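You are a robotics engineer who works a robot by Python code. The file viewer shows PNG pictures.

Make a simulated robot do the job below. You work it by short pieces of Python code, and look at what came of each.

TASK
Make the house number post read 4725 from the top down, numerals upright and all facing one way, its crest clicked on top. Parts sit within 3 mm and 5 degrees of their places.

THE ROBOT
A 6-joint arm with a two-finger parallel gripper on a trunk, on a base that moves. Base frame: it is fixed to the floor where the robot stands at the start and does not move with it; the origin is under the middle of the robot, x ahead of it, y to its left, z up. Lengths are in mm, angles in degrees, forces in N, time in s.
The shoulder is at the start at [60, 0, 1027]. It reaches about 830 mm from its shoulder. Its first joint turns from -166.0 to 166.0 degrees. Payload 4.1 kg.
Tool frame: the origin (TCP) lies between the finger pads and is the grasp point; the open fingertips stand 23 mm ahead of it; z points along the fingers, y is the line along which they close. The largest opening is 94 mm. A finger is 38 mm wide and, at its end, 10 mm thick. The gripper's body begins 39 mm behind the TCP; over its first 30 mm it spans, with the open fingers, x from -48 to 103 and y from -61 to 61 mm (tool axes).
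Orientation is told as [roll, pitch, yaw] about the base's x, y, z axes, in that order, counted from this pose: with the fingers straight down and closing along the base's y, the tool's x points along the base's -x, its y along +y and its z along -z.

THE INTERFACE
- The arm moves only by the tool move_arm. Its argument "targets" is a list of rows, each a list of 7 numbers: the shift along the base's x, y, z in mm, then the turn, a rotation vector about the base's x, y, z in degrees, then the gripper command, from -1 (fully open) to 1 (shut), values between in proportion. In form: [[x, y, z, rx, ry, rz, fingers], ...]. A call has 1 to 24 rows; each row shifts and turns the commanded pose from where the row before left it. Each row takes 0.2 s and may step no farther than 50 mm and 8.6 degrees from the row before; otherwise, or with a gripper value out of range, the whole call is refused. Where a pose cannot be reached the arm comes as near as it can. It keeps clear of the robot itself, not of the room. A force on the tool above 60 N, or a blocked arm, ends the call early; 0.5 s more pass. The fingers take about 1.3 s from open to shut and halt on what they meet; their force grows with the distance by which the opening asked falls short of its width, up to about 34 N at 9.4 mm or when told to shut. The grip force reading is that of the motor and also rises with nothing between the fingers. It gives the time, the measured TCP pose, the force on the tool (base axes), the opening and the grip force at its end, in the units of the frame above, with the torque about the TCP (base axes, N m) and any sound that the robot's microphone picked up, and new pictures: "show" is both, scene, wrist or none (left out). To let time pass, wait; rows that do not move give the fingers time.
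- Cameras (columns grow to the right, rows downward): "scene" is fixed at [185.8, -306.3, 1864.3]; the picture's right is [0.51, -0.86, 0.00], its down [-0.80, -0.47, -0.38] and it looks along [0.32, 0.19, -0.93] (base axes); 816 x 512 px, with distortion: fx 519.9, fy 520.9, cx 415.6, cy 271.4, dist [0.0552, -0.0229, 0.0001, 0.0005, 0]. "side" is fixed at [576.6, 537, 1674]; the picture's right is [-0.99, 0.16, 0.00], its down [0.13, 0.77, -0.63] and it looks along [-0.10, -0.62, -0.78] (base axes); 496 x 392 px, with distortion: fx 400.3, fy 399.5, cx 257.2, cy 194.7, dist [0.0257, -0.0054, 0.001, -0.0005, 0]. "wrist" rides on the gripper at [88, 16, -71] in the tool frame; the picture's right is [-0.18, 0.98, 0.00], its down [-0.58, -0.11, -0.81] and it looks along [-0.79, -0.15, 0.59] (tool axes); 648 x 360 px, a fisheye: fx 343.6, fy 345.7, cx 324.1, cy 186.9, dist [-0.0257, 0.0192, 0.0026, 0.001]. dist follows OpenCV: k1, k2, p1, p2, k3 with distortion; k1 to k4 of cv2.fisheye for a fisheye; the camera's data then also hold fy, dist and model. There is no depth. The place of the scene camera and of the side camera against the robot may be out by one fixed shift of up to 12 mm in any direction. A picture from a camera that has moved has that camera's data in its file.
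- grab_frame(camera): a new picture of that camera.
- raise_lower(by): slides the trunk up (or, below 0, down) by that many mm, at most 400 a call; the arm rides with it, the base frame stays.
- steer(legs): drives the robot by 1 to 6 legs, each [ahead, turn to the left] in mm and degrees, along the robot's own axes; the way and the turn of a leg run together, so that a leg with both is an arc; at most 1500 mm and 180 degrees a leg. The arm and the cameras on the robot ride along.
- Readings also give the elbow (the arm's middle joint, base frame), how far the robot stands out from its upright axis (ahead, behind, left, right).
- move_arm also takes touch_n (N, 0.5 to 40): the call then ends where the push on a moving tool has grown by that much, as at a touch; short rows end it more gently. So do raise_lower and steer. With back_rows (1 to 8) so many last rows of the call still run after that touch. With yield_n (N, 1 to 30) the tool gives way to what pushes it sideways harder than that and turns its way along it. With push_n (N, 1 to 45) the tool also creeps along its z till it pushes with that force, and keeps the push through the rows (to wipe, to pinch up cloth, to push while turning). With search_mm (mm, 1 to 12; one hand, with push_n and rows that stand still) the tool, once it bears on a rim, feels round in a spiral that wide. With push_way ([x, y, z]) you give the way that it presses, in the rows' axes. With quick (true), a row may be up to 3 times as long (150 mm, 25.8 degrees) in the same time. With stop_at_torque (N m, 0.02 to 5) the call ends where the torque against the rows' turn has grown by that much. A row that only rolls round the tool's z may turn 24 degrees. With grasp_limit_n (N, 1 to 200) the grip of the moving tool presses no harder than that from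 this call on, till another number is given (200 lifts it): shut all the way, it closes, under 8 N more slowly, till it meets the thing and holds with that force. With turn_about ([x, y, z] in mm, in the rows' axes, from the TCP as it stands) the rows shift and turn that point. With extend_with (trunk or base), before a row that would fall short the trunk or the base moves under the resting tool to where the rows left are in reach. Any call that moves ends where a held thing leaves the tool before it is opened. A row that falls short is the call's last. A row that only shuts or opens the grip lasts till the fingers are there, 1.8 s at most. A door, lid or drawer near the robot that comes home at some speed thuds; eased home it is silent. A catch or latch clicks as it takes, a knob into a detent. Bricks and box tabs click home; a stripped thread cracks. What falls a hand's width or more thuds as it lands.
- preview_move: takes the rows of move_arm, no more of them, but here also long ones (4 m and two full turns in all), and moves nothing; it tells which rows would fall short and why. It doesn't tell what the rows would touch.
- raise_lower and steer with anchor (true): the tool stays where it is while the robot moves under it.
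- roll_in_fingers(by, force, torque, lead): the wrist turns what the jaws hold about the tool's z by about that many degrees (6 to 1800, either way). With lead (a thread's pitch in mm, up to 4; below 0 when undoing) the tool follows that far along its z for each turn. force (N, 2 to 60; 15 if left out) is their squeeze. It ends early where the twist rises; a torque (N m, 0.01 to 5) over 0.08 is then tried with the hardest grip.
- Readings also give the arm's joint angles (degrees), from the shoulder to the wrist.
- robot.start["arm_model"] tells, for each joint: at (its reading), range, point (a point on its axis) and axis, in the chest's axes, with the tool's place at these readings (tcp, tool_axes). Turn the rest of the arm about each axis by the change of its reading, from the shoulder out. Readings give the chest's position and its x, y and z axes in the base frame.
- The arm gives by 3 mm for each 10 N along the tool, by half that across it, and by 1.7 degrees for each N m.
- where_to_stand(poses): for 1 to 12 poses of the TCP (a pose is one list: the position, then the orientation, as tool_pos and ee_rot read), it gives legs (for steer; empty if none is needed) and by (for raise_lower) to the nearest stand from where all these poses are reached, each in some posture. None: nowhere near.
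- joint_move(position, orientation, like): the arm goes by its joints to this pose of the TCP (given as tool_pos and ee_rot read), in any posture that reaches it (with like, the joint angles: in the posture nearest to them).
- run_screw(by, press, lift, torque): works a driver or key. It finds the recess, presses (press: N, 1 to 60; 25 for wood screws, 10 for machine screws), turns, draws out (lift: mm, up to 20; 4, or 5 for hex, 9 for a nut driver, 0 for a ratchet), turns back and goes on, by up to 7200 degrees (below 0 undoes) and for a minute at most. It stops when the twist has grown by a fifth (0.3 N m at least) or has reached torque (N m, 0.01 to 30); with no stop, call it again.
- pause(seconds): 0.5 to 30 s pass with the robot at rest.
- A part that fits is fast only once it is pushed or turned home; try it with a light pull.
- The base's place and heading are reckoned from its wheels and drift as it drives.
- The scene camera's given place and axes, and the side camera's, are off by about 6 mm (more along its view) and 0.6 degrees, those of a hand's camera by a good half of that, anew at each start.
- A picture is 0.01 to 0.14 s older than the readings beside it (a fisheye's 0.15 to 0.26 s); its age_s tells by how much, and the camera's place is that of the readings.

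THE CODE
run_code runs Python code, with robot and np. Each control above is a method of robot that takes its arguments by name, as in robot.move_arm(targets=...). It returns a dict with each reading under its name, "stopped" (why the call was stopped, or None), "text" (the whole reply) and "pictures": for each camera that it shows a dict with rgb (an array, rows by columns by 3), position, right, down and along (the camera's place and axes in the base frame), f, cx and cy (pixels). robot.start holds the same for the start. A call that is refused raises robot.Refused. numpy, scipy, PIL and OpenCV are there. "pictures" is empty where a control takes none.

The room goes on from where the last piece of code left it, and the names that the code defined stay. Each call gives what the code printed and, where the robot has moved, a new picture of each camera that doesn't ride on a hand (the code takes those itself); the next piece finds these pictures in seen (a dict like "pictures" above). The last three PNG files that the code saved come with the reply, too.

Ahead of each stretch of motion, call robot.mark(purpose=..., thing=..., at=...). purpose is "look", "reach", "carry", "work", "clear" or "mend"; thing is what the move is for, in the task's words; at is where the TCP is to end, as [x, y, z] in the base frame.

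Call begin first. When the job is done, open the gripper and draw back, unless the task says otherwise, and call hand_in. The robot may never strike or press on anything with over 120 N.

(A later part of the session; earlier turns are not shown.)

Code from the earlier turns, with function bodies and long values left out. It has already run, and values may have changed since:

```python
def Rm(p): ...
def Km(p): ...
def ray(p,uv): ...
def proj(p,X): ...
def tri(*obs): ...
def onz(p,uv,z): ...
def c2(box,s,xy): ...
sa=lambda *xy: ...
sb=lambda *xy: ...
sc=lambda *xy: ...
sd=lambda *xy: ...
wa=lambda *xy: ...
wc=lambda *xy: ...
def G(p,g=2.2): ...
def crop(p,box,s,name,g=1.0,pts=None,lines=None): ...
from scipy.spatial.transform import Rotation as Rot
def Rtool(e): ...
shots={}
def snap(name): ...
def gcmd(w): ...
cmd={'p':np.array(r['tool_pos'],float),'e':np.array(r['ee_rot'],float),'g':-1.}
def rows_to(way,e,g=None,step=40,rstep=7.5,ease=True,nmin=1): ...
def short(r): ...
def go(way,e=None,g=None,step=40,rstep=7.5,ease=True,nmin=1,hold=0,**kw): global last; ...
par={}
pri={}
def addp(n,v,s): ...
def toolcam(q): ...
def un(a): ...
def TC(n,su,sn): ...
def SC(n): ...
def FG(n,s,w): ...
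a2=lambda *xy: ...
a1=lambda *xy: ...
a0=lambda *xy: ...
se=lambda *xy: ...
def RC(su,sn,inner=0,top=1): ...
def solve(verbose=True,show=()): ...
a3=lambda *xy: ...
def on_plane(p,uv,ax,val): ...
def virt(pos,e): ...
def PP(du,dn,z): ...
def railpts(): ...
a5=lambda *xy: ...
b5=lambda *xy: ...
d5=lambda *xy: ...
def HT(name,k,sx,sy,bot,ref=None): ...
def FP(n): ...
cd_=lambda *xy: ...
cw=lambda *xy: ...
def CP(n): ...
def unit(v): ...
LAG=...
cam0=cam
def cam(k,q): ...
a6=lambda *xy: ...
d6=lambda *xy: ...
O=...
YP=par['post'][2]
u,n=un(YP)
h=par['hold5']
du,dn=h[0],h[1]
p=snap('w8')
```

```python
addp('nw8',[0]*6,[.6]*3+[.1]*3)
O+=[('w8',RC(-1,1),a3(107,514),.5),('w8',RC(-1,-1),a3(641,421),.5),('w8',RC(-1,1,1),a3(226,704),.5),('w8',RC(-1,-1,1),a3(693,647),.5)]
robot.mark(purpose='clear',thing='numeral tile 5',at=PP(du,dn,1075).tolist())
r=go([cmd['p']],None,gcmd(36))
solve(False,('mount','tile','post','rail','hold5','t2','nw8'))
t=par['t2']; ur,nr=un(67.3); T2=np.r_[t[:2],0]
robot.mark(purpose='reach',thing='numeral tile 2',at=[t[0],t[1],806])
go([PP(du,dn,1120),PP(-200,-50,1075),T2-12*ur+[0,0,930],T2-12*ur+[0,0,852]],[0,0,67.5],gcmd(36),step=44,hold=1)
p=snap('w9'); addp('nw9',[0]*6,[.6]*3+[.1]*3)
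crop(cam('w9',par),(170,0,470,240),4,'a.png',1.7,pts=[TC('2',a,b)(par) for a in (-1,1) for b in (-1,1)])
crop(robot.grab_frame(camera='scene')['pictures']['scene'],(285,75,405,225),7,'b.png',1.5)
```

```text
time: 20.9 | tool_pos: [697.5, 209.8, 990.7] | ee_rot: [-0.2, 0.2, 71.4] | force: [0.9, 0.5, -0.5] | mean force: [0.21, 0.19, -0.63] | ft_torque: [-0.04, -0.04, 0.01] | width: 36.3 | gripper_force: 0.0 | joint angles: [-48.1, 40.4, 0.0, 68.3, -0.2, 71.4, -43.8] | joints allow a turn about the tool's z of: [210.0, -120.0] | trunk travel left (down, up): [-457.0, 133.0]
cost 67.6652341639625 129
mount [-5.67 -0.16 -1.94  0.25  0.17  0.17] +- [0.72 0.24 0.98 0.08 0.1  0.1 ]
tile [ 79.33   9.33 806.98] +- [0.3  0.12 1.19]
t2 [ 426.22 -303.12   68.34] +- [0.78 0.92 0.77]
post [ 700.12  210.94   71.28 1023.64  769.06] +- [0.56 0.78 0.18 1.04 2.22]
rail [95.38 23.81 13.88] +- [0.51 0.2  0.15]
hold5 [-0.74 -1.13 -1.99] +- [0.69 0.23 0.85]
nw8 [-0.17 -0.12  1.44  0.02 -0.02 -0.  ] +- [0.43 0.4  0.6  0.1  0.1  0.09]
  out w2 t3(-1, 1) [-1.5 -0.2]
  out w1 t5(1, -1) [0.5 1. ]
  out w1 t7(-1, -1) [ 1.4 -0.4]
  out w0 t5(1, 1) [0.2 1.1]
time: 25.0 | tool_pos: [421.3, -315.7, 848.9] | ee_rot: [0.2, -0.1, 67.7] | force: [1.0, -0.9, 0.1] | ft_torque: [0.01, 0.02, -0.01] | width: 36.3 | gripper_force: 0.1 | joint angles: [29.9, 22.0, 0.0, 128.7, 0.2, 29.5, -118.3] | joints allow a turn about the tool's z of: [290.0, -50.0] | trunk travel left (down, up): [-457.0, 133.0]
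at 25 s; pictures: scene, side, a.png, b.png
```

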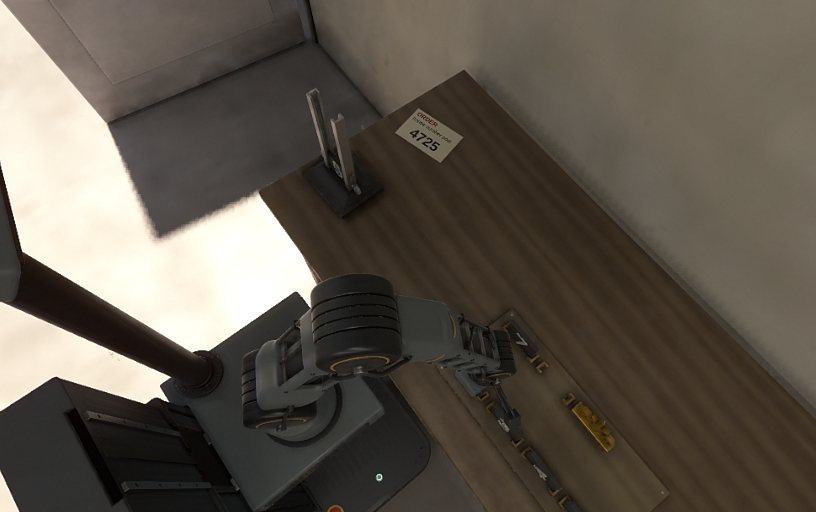

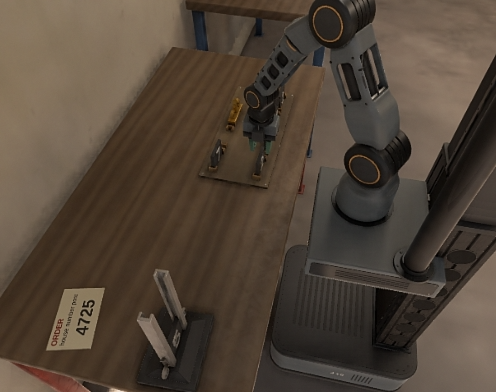

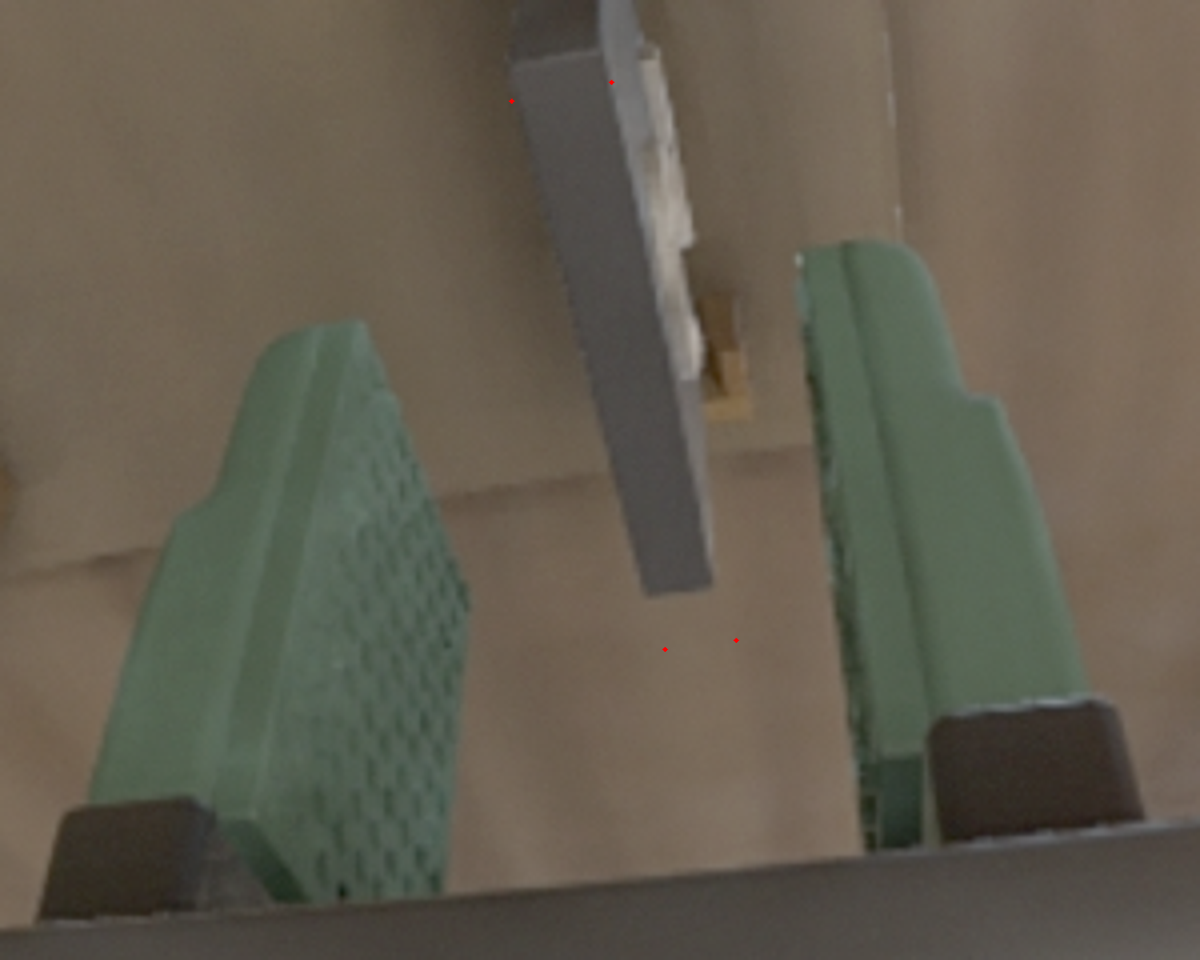

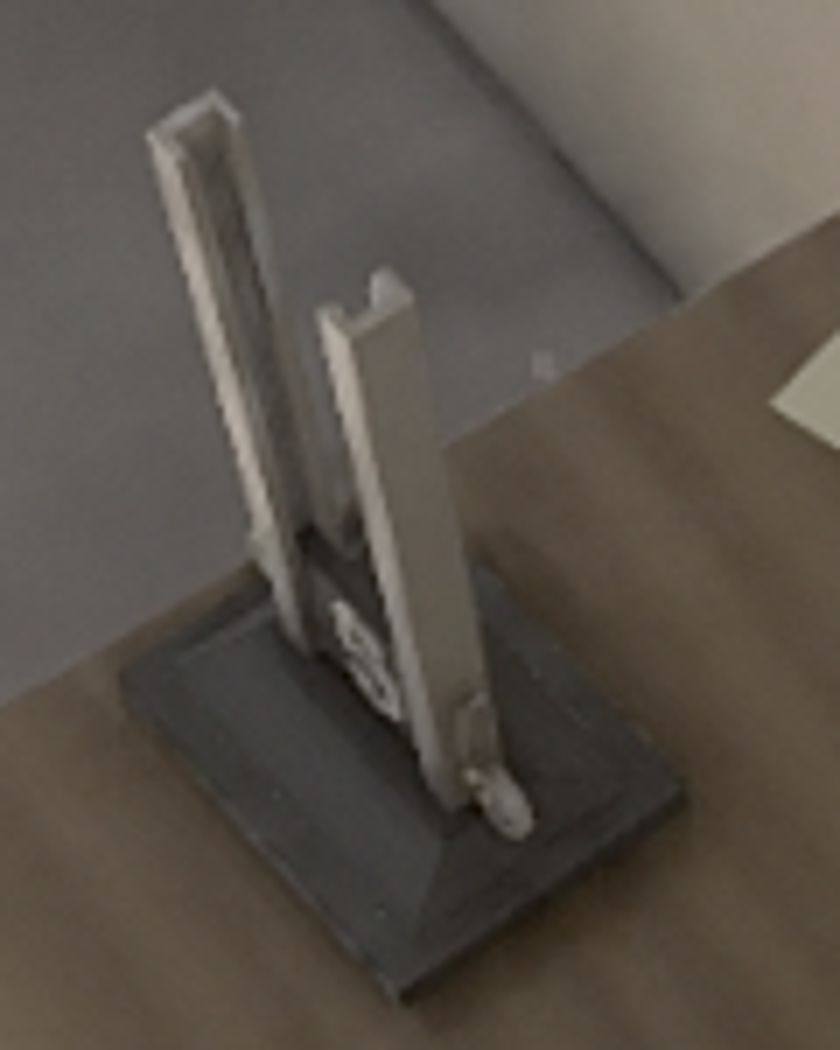

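```python
last=robot.pause(seconds=0.5); print(short(last)); print(last['chest position'])
p=snap('w9')
crop(cam('w9',par),(170,0,470,240),4,'a.png',1.7,pts=[TC('2',a,b)(par) for a in (-1,1) for b in (-1,1)])
```

```text
time: 25.5 | tool_pos: [421.5, -315.7, 849.3] | ee_rot: [0.1, 0.0, 67.7] | force: [-0.1, 0.6, -0.3] | mean force: [-0.27, -0.15, 0.05] | ft_torque: [0.02, -0.03, 0.0] | width: 36.3 | gripper_force: 0.0 | joint angles: [29.8, 21.9, 0.0, 128.7, 0.1, 29.4, -118.2] | trunk travel left (down, up): [-457.0, 133.0]
[144.1, -26.5, 1027.2]
at 25 s; pictures: scene, side, a.png
```

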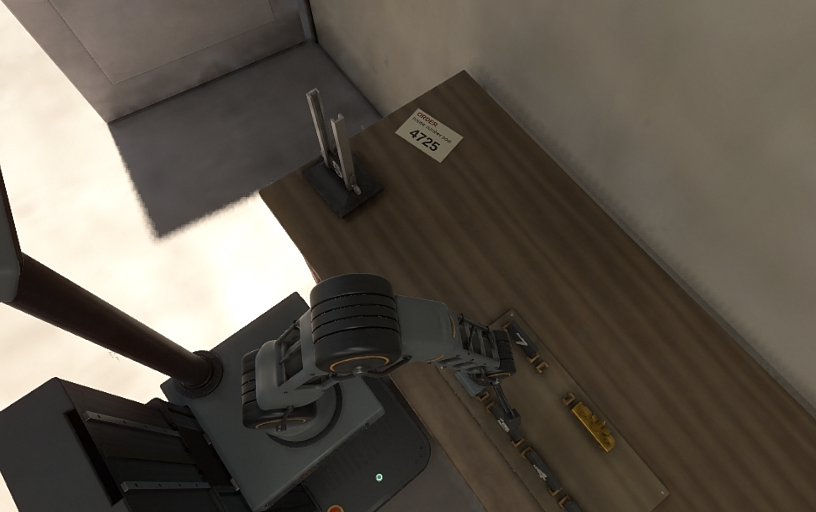

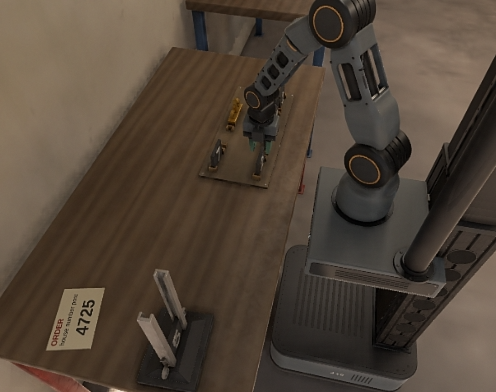

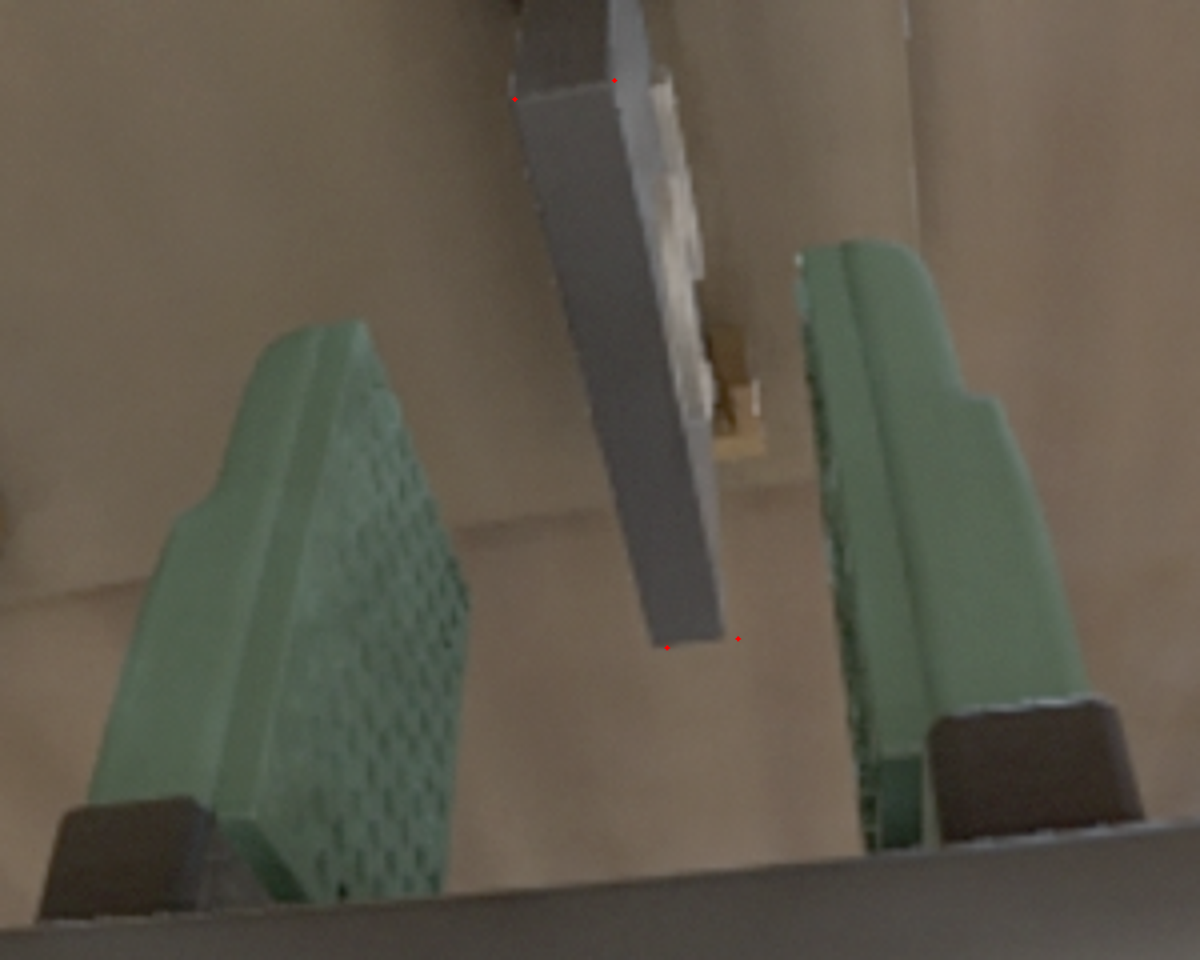

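```python
O+=[('w9',TC('2',-1,1),a3(516,101),.5),('w9',TC('2',-1,-1),a3(613,83),.5),('w9',TC('2',1,1),a3(652,648),.5),('w9',TC('2',1,-1),a3(724,639),.5)]
solve(False,('mount','tile','post','t2','t7','t4'))
def rebase():
    cmd['p']=np.array(last['tool_pos'],float)
rebase()
t=par['t2']; ur,nr=un(t[2]); T2=np.r_[t[:2],0]-1.0*nr
go([T2+[0,0,838],T2+[0,0,805.5]],[0,0,t[2]-.15],None,step=25)
go([cmd['p']],None,1.0)
p=snap('w10'); crop(p,(170,0,470,240),4,'a.png',1.8)
```

```text
cost 70.09826123061009 133
mount [-5.66 -0.2  -1.96  0.24  0.17  0.16] +- [0.71 0.24 0.97 0.08 0.1  0.1 ]
tile [ 79.34   9.33 806.68] +- [0.29 0.11 1.13]
t7 [ 556.67 -356.4    67.61] +- [0.79 0.81 0.78]
t2 [ 427.   -302.99   67.13] +- [0.56 0.78 0.21]
t4 [ 342.25 -506.56   67.59] +- [0.89 0.79 0.75]
post [ 700.14  210.97   71.28 1023.62  768.97] +- [0.55 0.77 0.18 1.04 2.21]
  out w2 t3(-1, 1) [-1.5 -0.1]
  out w1 t7(-1, -1) [ 1.5 -0.4]
  out w0 t5(1, 1) [0.2 1.1]
time: 26.5 | tool_pos: [427.0, -301.8, 807.5] | ee_rot: [0.0, 0.0, 67.1] | force: [0.4, -0.3, -0.8] | ft_torque: [-0.02, 0.02, 0.02] | width: 36.3 | gripper_force: 0.1 | joint angles: [28.0, 28.7, 0.0, 129.6, 0.2, 21.7, -115.9] | joints allow a turn about the tool's z of: [290.0, -50.0] | trunk travel left (down, up): [-457.0, 133.0]
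time: 27.4 | tool_pos: [427.0, -301.7, 807.4] | ee_rot: [0.0, 0.0, 67.1] | force: [-0.3, 1.0, -1.2] | mean force: [0.05, 0.05, -0.18] | ft_torque: [0.02, 0.01, 0.05] | width: 12.4 | gripper_force: 34.2 | joint angles: [27.9, 28.7, 0.0, 129.6, 0.2, 21.7, -115.9] | joints allow a turn about the tool's z of: [290.0, -50.0] | trunk travel left (down, up): [-457.0, 133.0]
at 27 s; pictures: scene, side, a.png
```

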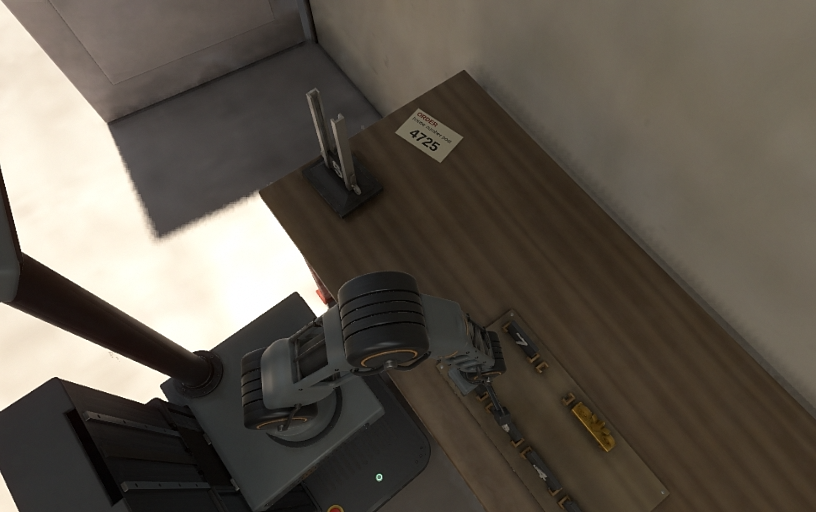

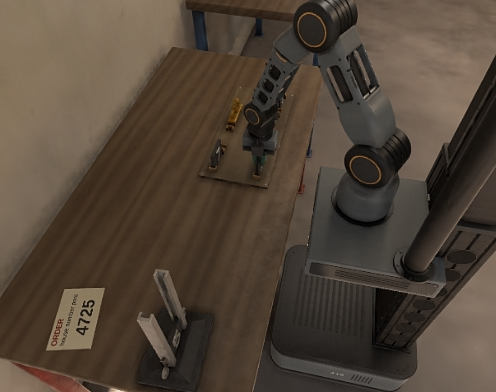

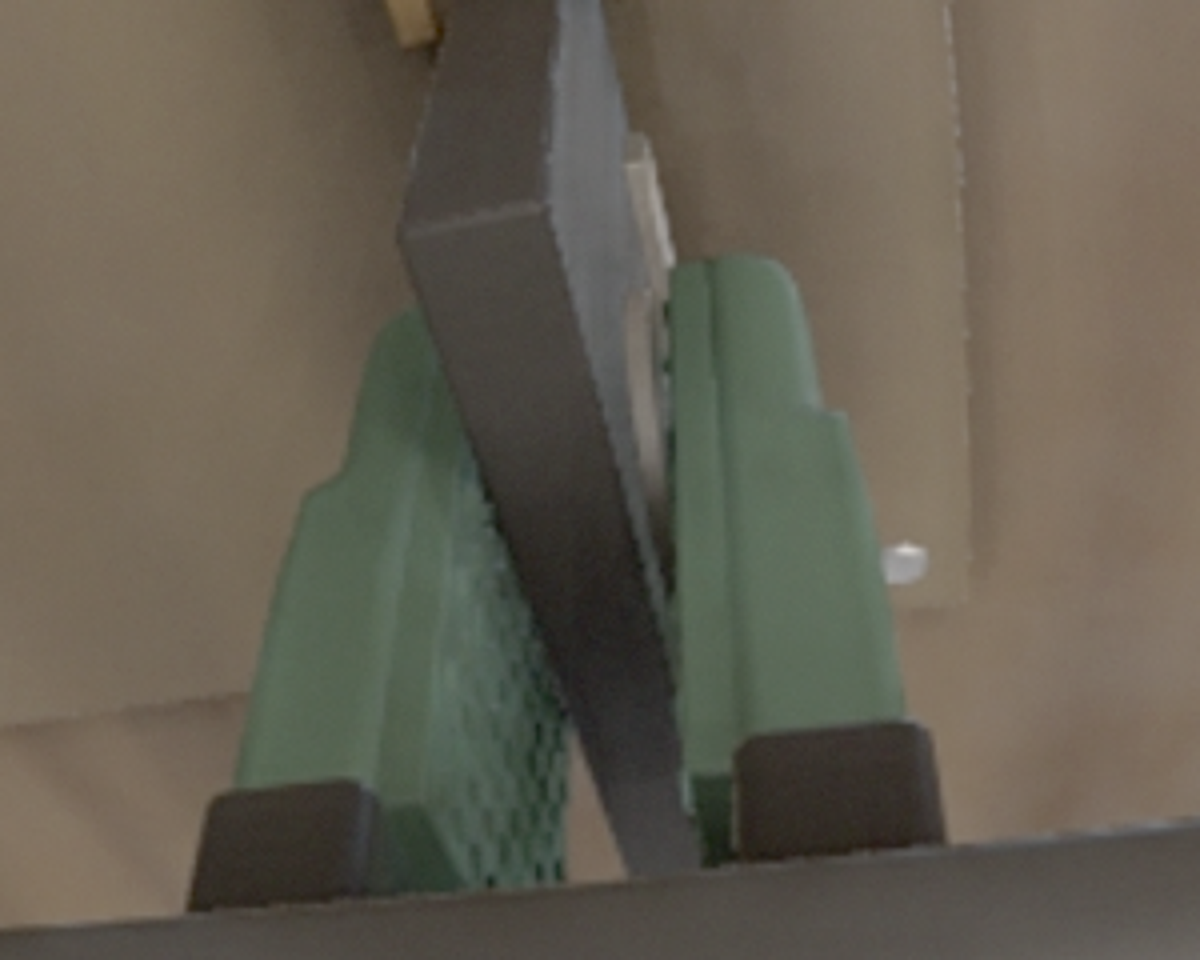

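```python
cmd['p']=cmd['p']+np.array([.1,1.5,2.7])
tc=toolcam(par)
def held(c1,c2_,ztcp):
    zt=ztcp-par['tile'][2]; a=on_plane(tc,c1,2,zt); b=on_plane(tc,c2_,2,zt); m=(a+b)/2
    return np.array([m[0]-par['tile'][0]/2,m[1],zt])
print('5:',held(a3(403,266),a3(551,237),805.2)); h=held(a3(397,235),a3(549,203),807.4); print('2:',h)
C=np.r_[par['post'][:2],0]; YP=par['post'][2]; u,n=un(YP); ZT=par['post'][3]
def carry(h,name):
    du,dn=h[0],h[1]; zc=ZT+60+h[2]
    robot.mark(purpose='carry',thing=name,at=PP(du,dn,992).tolist())
    p0=cmd['p'].copy()
    go([p0+[0,0,120],PP(-330,-30,1075),PP(-110,dn,zc+38),PP(du,dn,zc+32),PP(du,dn,zc+9)],[0,0,YP],step=42)
    return go([PP(du,dn,zc-22)],step=10,ease=False,touch_n=5)
r=carry(h,'numeral tile 2')
p=snap('w11'); crop(p,(170,0,470,240),4,'a.png',1.5)
crop(robot.grab_frame(camera='side')['pictures']['side'],(100,235,210,365),8,'c.png',1.5)
```

```text
5: [-0.95469313 -1.20965303 -1.48216523]
2: [ 0.12731191 -1.3815343   0.71783477]
time: 31.8 | tool_pos: [698.5, 209.4, 1092.4] | ee_rot: [0.1, 0.1, 71.5] | force: [-0.2, 0.0, -1.2] | ft_torque: [0.0, 0.04, 0.03] | width: 12.3 | gripper_force: 33.9 | joint angles: [-47.9, 38.7, 0.0, 53.9, 0.0, 87.5, -44.2] | joints allow a turn about the tool's z of: [210.0, -120.0] | trunk travel left (down, up): [-457.0, 133.0]
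time: 33.4 | tool_pos: [699.4, 210.1, 1059.2] | ee_rot: [0.1, 0.1, 71.5] | force: [0.4, -0.2, -2.3] | ft_torque: [0.01, -0.02, -0.03] | width: 12.3 | gripper_force: 34.1 | joint angles: [-48.0, 38.7, 0.0, 59.3, 0.0, 82.2, -44.1] | joints allow a turn about the tool's z of: [210.0, -120.0] | trunk travel left (down, up): [-457.0, 133.0]
at 33 s; pictures: scene, side, a.png, c.png
```

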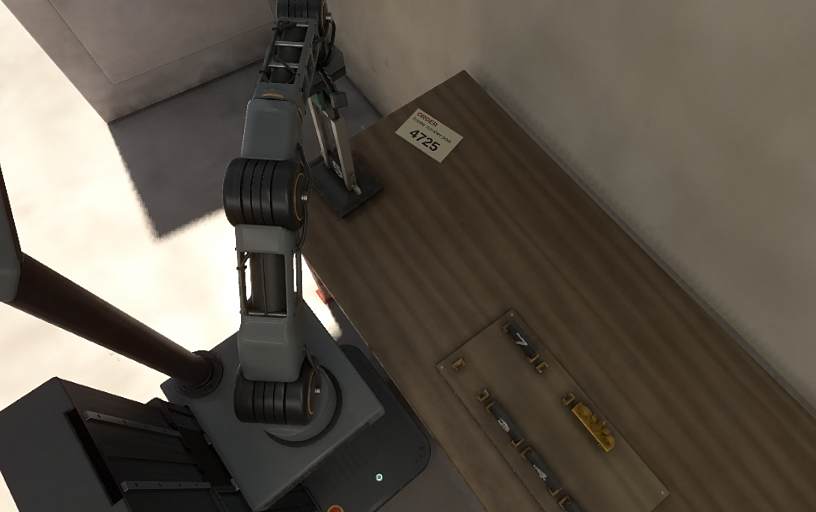

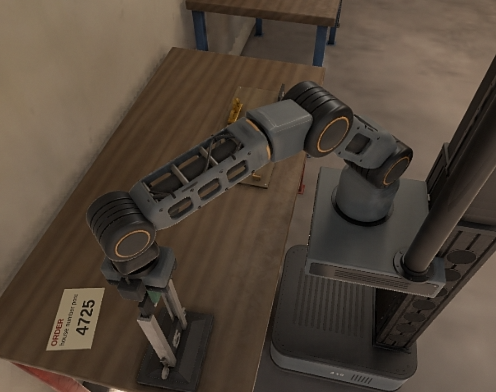

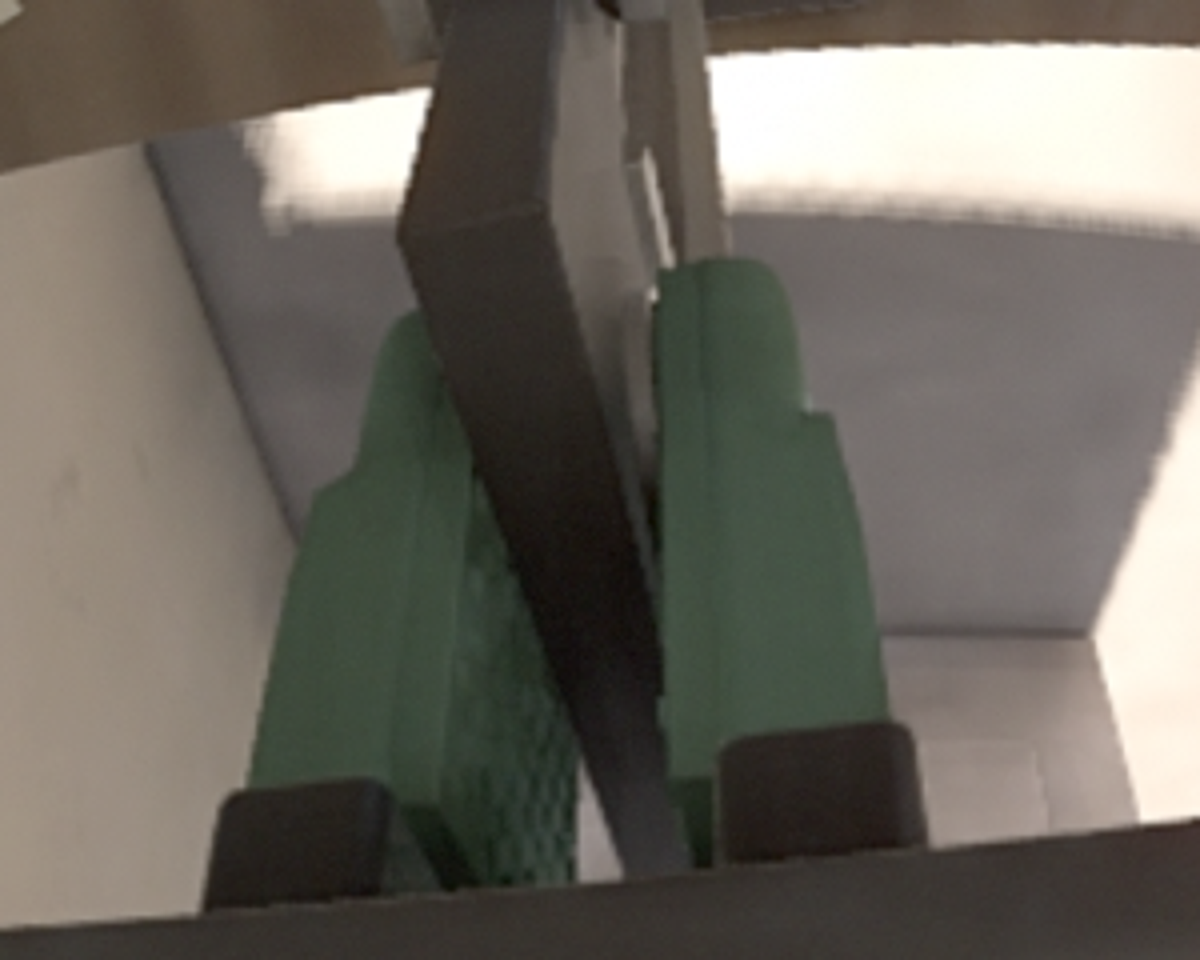

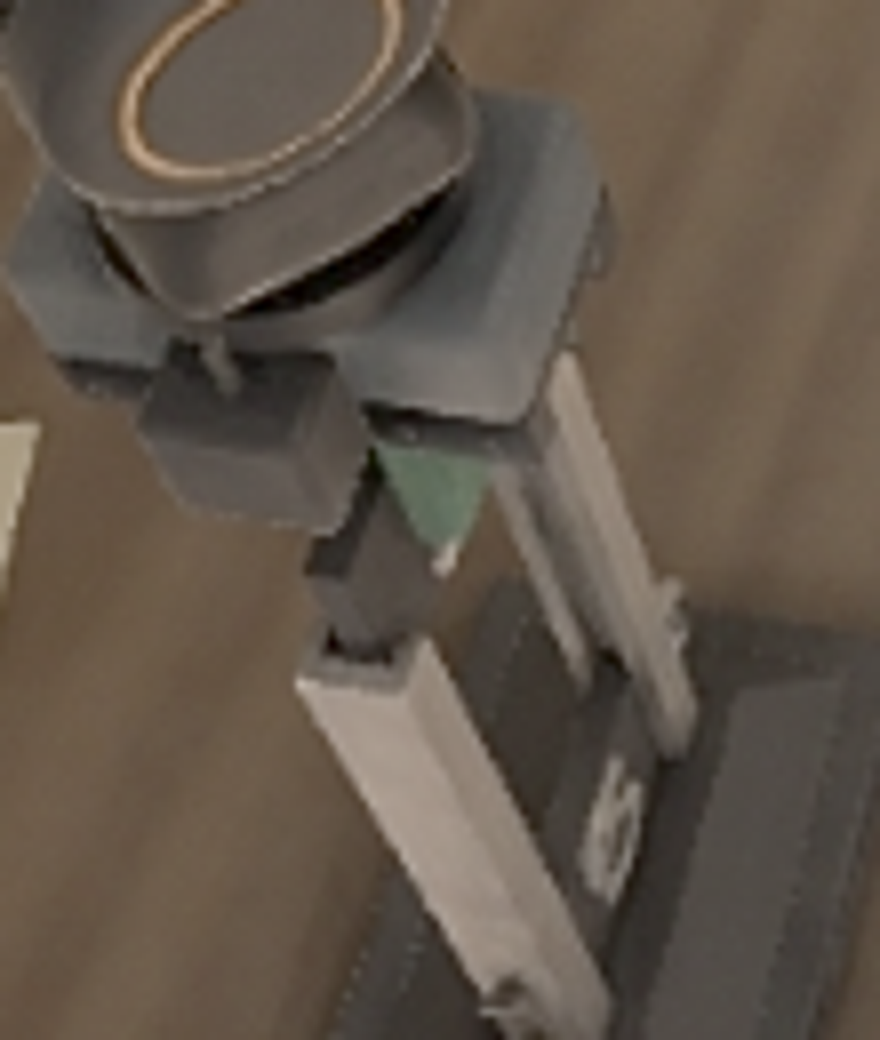

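```python
def finish(h,name,zend=992):
    du,dn=h[0],h[1]
    r=go([PP(du,dn,zend)],step=17,ease=False,touch_n=7)
    if r['stopped']: return False
    robot.mark(purpose='clear',thing=name,at=PP(du,dn,1075).tolist())
    go([cmd['p']],None,gcmd(36)); return True
def approach(k,shot):
    global last
    t=par['t'+k]; ur,nr=un(67.1); T=np.r_[t[:2],0]; p0=cmd['p'].copy(); p0[2]=1120
    robot.mark(purpose='reach',thing='numeral tile '+k,at=[t[0],t[1],806])
    go([p0,PP(-200,-30,1075),T-12*ur-nr+[0,0,930],T-12*ur-nr+[0,0,852]],[0,0,67.1],gcmd(36),step=44)
    last=robot.pause(seconds=0.5); print(short(last))
    snap(shot); addp('n'+shot,[0]*6,[.6]*3+[.1]*3)
    crop(cam(shot,par),(170,0,470,240),4,'a.png',1.7,pts=[TC(k,a,b)(par) for a in (-1,1) for b in (-1,1)])
    crop(robot.grab_frame(camera='scene')['pictures']['scene'],(285,75,405,225),7,'b.png',1.5)
if finish(h,'numeral tile 2'): approach('7','w12')
```

```text
time: 36.7 | tool_pos: [699.2, 211.0, 990.6] | ee_rot: [0.1, 0.1, 71.4] | force: [-1.6, 1.4, -0.4] | ft_torque: [-0.04, 0.02, -0.14] | width: 12.3 | gripper_force: 33.9 | joint angles: [-48.0, 40.8, 0.0, 67.7, 0.0, 71.6, -44.0] | joints allow a turn about the tool's z of: [210.0, -120.0] | trunk travel left (down, up): [-457.0, 133.0]
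time: 37.6 | tool_pos: [699.5, 210.9, 990.5] | ee_rot: [0.1, 0.1, 71.4] | force: [0.3, 0.6, 0.8] | mean force: [-0.61, 0.19, -0.09] | ft_torque: [0.02, -0.02, 0.0] | width: 35.8 | gripper_force: 0.1 | joint angles: [-48.0, 40.8, 0.0, 67.7, 0.0, 71.6, -44.0] | joints allow a turn about the tool's z of: [210.0, -120.0] | trunk travel left (down, up): [-457.0, 133.0] | heard: thud
time: 42.0 | tool_pos: [549.9, -367.5, 851.2] | ee_rot: [0.1, 0.1, 67.5] | force: [-0.8, 0.1, 0.2] | ft_torque: [-0.04, 0.0, 0.03] | width: 35.8 | gripper_force: 0.1 | joint angles: [21.8, 37.8, 0.0, 99.7, -0.3, 42.6, -109.6] | joints allow a turn about the tool's z of: [280.0, -60.0] | trunk travel left (down, up): [-457.0, 133.0]
time: 42.5 | tool_pos: [549.9, -367.6, 851.1] | ee_rot: [0.1, 0.1, 67.6] | force: [0.3, 0.6, -0.4] | mean force: [0.02, -0.01, 0.26] | ft_torque: [0.01, 0.01, 0.0] | width: 35.8 | gripper_force: 0.0 | joint angles: [21.8, 37.8, 0.0, 99.7, -0.4, 42.6, -109.6] | trunk travel left (down, up): [-457.0, 133.0]
at 43 s; pictures: scene, side, a.png, b.png
```

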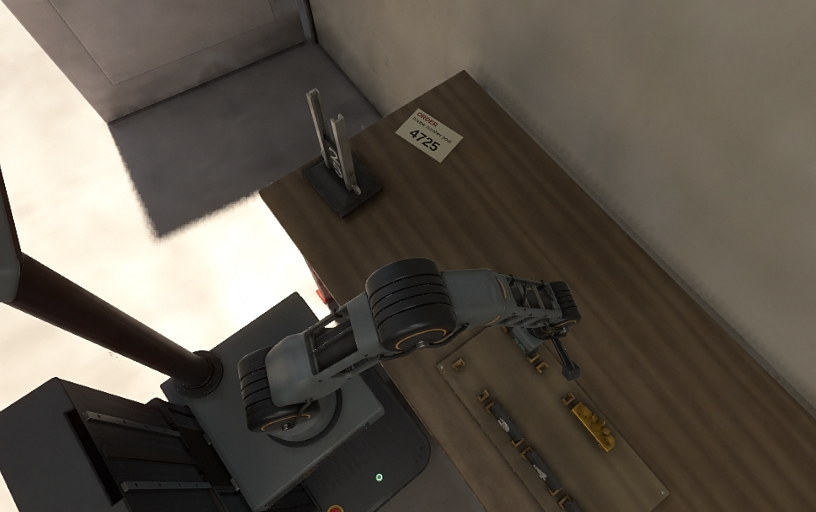

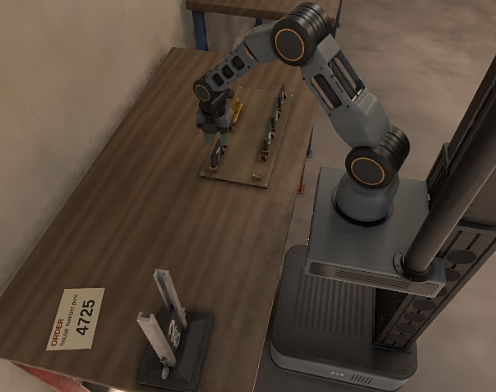

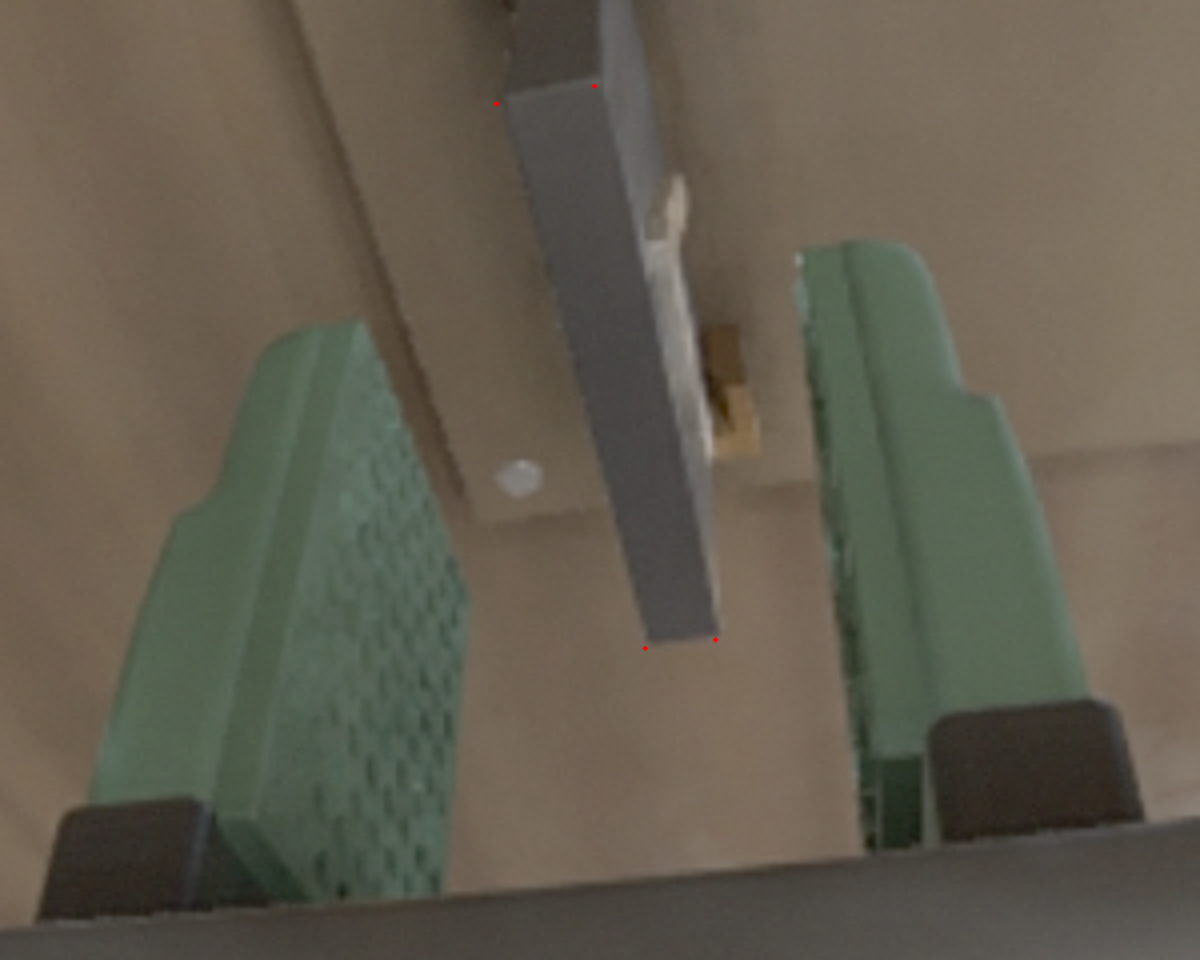

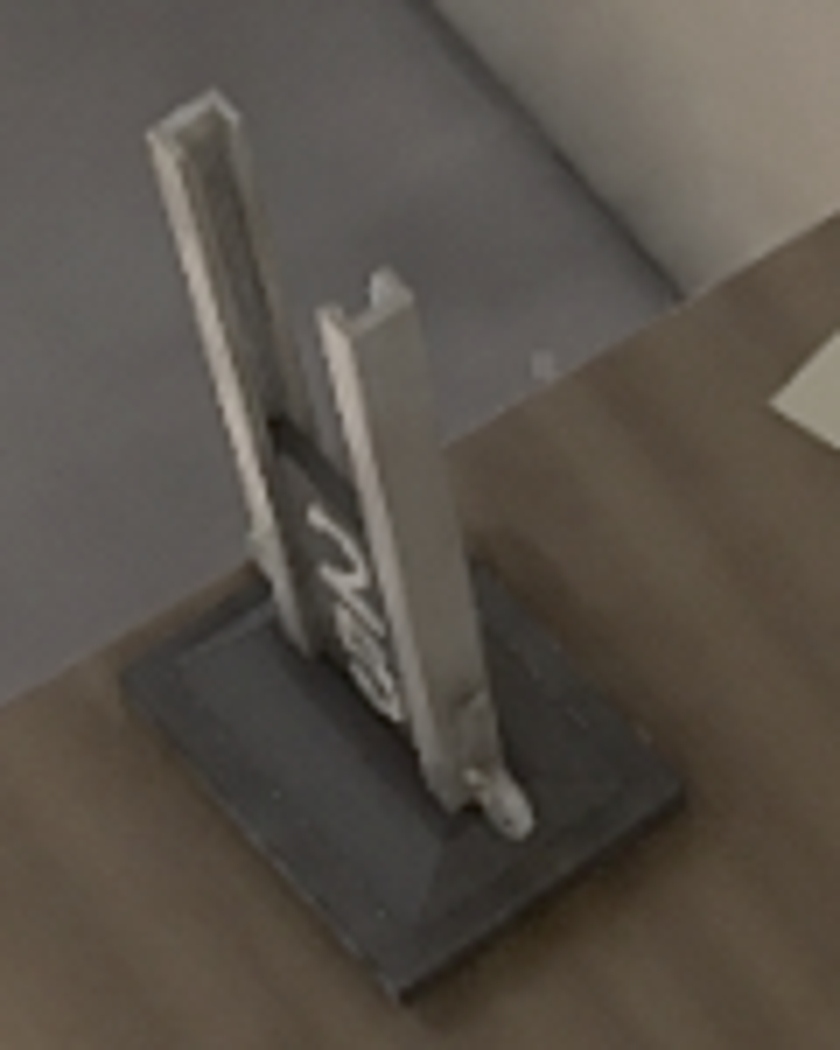

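```python
O+=[('w12',TC('7',-1,1),a3(505,97),.5),('w12',TC('7',-1,-1),a3(601,78),.5),('w12',TC('7',1,1),a3(647,644),.5),('w12',TC('7',1,-1),a3(719,635),.5),('w12',SC('sBL'),a3(519,478),.5)]
solve(False,('mount','tile','post','t7','t4'))
def pick(k,shot):
    t=par['t'+k]; ur,nr=un(t[2]); T=np.r_[t[:2],0]-1.0*nr
    go([T+[0,0,838],T+[0,0,807]],[0,0,t[2]-.2],None,step=25)
    go([cmd['p']],None,1.0)
    p=snap(shot); crop(p,(170,0,470,240),4,'a.png',1.8)
pick('7','w13')
```

```text
cost 71.5614432179817 138
mount [-5.71 -0.21 -1.94  0.23  0.19  0.16] +- [0.7  0.24 0.96 0.08 0.1  0.09]
tile [ 79.3    9.31 806.64] +- [0.27 0.1  1.1 ]
t7 [ 556.47 -356.6    67.36] +- [0.55 0.73 0.21]
t4 [ 342.03 -506.56   67.59] +- [0.87 0.78 0.75]
post [ 700.1   210.93   71.29 1023.6   768.91] +- [0.55 0.77 0.18 1.03 2.21]
  out w2 t3(-1, 1) [-1.5 -0.1]
  out w1 t5(1, -1) [0.5 1. ]
  out w1 t7(-1, -1) [ 1.5 -0.5]
  out w0 t5(1, 1) [0.2 1.1]
time: 43.5 | tool_pos: [554.8, -356.1, 805.2] | ee_rot: [0.2, 0.1, 67.6] | force: [-0.8, -0.5, -0.8] | ft_torque: [0.03, -0.01, -0.01] | width: 35.8 | gripper_force: 0.0 | joint angles: [20.4, 43.1, 0.0, 100.1, -0.4, 36.9, -108.1] | joints allow a turn about the tool's z of: [280.0, -60.0] | trunk travel left (down, up): [-457.0, 133.0]
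time: 44.5 | tool_pos: [554.7, -356.0, 805.4] | ee_rot: [0.2, 0.1, 67.6] | force: [0.0, -0.2, -0.6] | mean force: [-0.3, 0.17, -0.03] | ft_torque: [0.0, 0.01, 0.03] | width: 12.1 | gripper_force: 33.8 | joint angles: [20.4, 43.1, 0.0, 100.1, -0.4, 36.9, -108.1] | joints allow a turn about the tool's z of: [280.0, -60.0] | trunk travel left (down, up): [-457.0, 133.0]
at 45 s; pictures: scene, side, a.png
```

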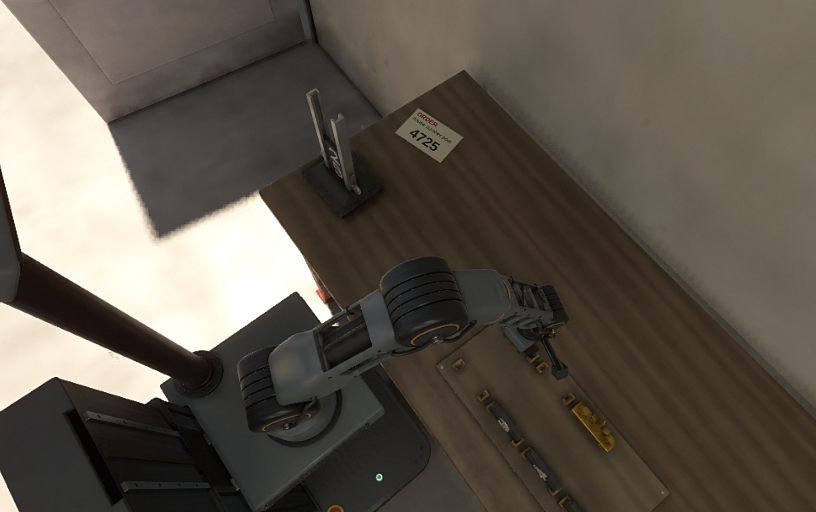

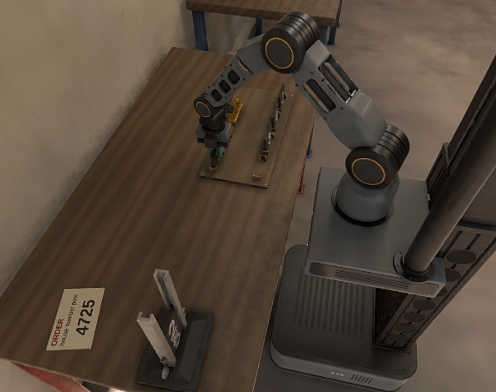

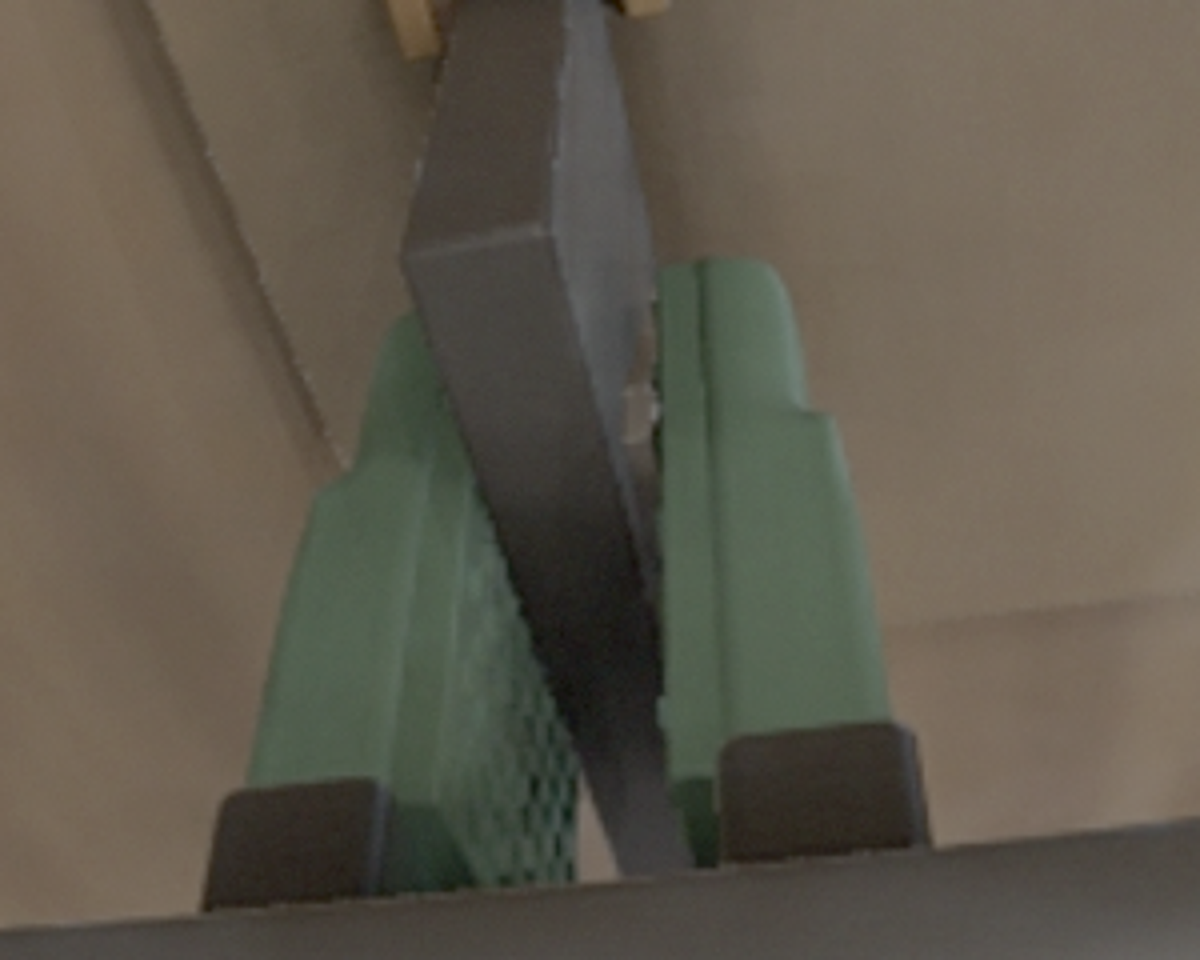

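```python
h=held(a3(403,258),a3(551,227),805.4); print(h)
YP=71.05
r=carry(h,'numeral tile 7')
if r['stopped'] is None and abs(r['force'][0])<4 and abs(r['force'][1])<4:
    if finish(h,'numeral tile 7'):
        approach('4','w14'); crop(shots['w14'],(0,0,648,360),2,'c.png',1.3)
```

```text
[-0.43330057 -1.10433294 -1.24040393]
time: 48.9 | tool_pos: [700.8, 210.1, 1090.4] | ee_rot: [0.0, 0.2, 71.2] | force: [0.1, 0.0, -1.0] | ft_torque: [0.02, -0.05, 0.0] | width: 12.0 | gripper_force: 34.0 | joint angles: [-48.0, 38.8, 0.0, 54.0, -0.1, 87.3, -43.8] | joints allow a turn about the tool's z of: [210.0, -120.0] | trunk travel left (down, up): [-457.0, 133.0]
time: 50.6 | tool_pos: [698.7, 209.4, 1058.2] | ee_rot: [0.0, 0.2, 71.2] | force: [-0.2, 0.0, -0.6] | ft_torque: [0.01, 0.01, -0.02] | width: 12.0 | gripper_force: 34.0 | joint angles: [-48.0, 38.5, 0.0, 59.9, -0.1, 81.7, -43.8] | joints allow a turn about the tool's z of: [210.0, -120.0] | trunk travel left (down, up): [-457.0, 133.0]
time: 53.8 | tool_pos: [698.6, 209.7, 990.6] | ee_rot: [0.0, 0.2, 71.2] | force: [-1.0, -0.8, -0.6] | ft_torque: [-0.01, 0.01, 0.0] | width: 12.0 | gripper_force: 34.0 | joint angles: [-48.0, 40.6, 0.0, 68.1, -0.1, 71.4, -43.7] | joints allow a turn about the tool's z of: [210.0, -120.0] | trunk travel left (down, up): [-457.0, 133.0]
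time: 54.5 | tool_pos: [698.7, 209.9, 990.5] | ee_rot: [0.0, 0.2, 71.2] | force: [0.1, -0.1, 0.0] | mean force: [0.0, 0.11, -0.9] | ft_torque: [0.01, 0.0, -0.01] | width: 36.0 | gripper_force: 0.2 | joint angles: [-48.0, 40.7, 0.0, 68.0, -0.1, 71.4, -43.7] | joints allow a turn about the tool's z of: [210.0, -120.0] | trunk travel left (down, up): [-457.0, 133.0]
time: 59.7 | tool_pos: [335.8, -519.0, 850.0] | ee_rot: [-0.1, -0.1, 67.2] | force: [-0.4, -0.9, 0.5] | ft_torque: [-0.04, -0.01, 0.0] | width: 36.0 | gripper_force: 0.0 | joint angles: [53.4, 40.0, 0.0, 95.8, 0.2, 44.1, -141.4] | joints allow a turn about the tool's z of: [310.0, -30.0] | trunk travel left (down, up): [-457.0, 133.0]
time: 60.2 | tool_pos: [336.2, -518.9, 850.4] | ee_rot: [-0.2, 0.0, 67.2] | force: [-0.1, -0.1, -0.9] | mean force: [-0.4, -0.18, -0.08] | ft_torque: [-0.03, -0.01, 0.03] | width: 36.0 | gripper_force: 0.0 | joint angles: [53.4, 39.9, 0.0, 95.9, 0.1, 44.1, -141.3] | trunk travel left (down, up): [-457.0, 133.0]
at 60 s; pictures: scene, side, a.png, b.png, c.png
```

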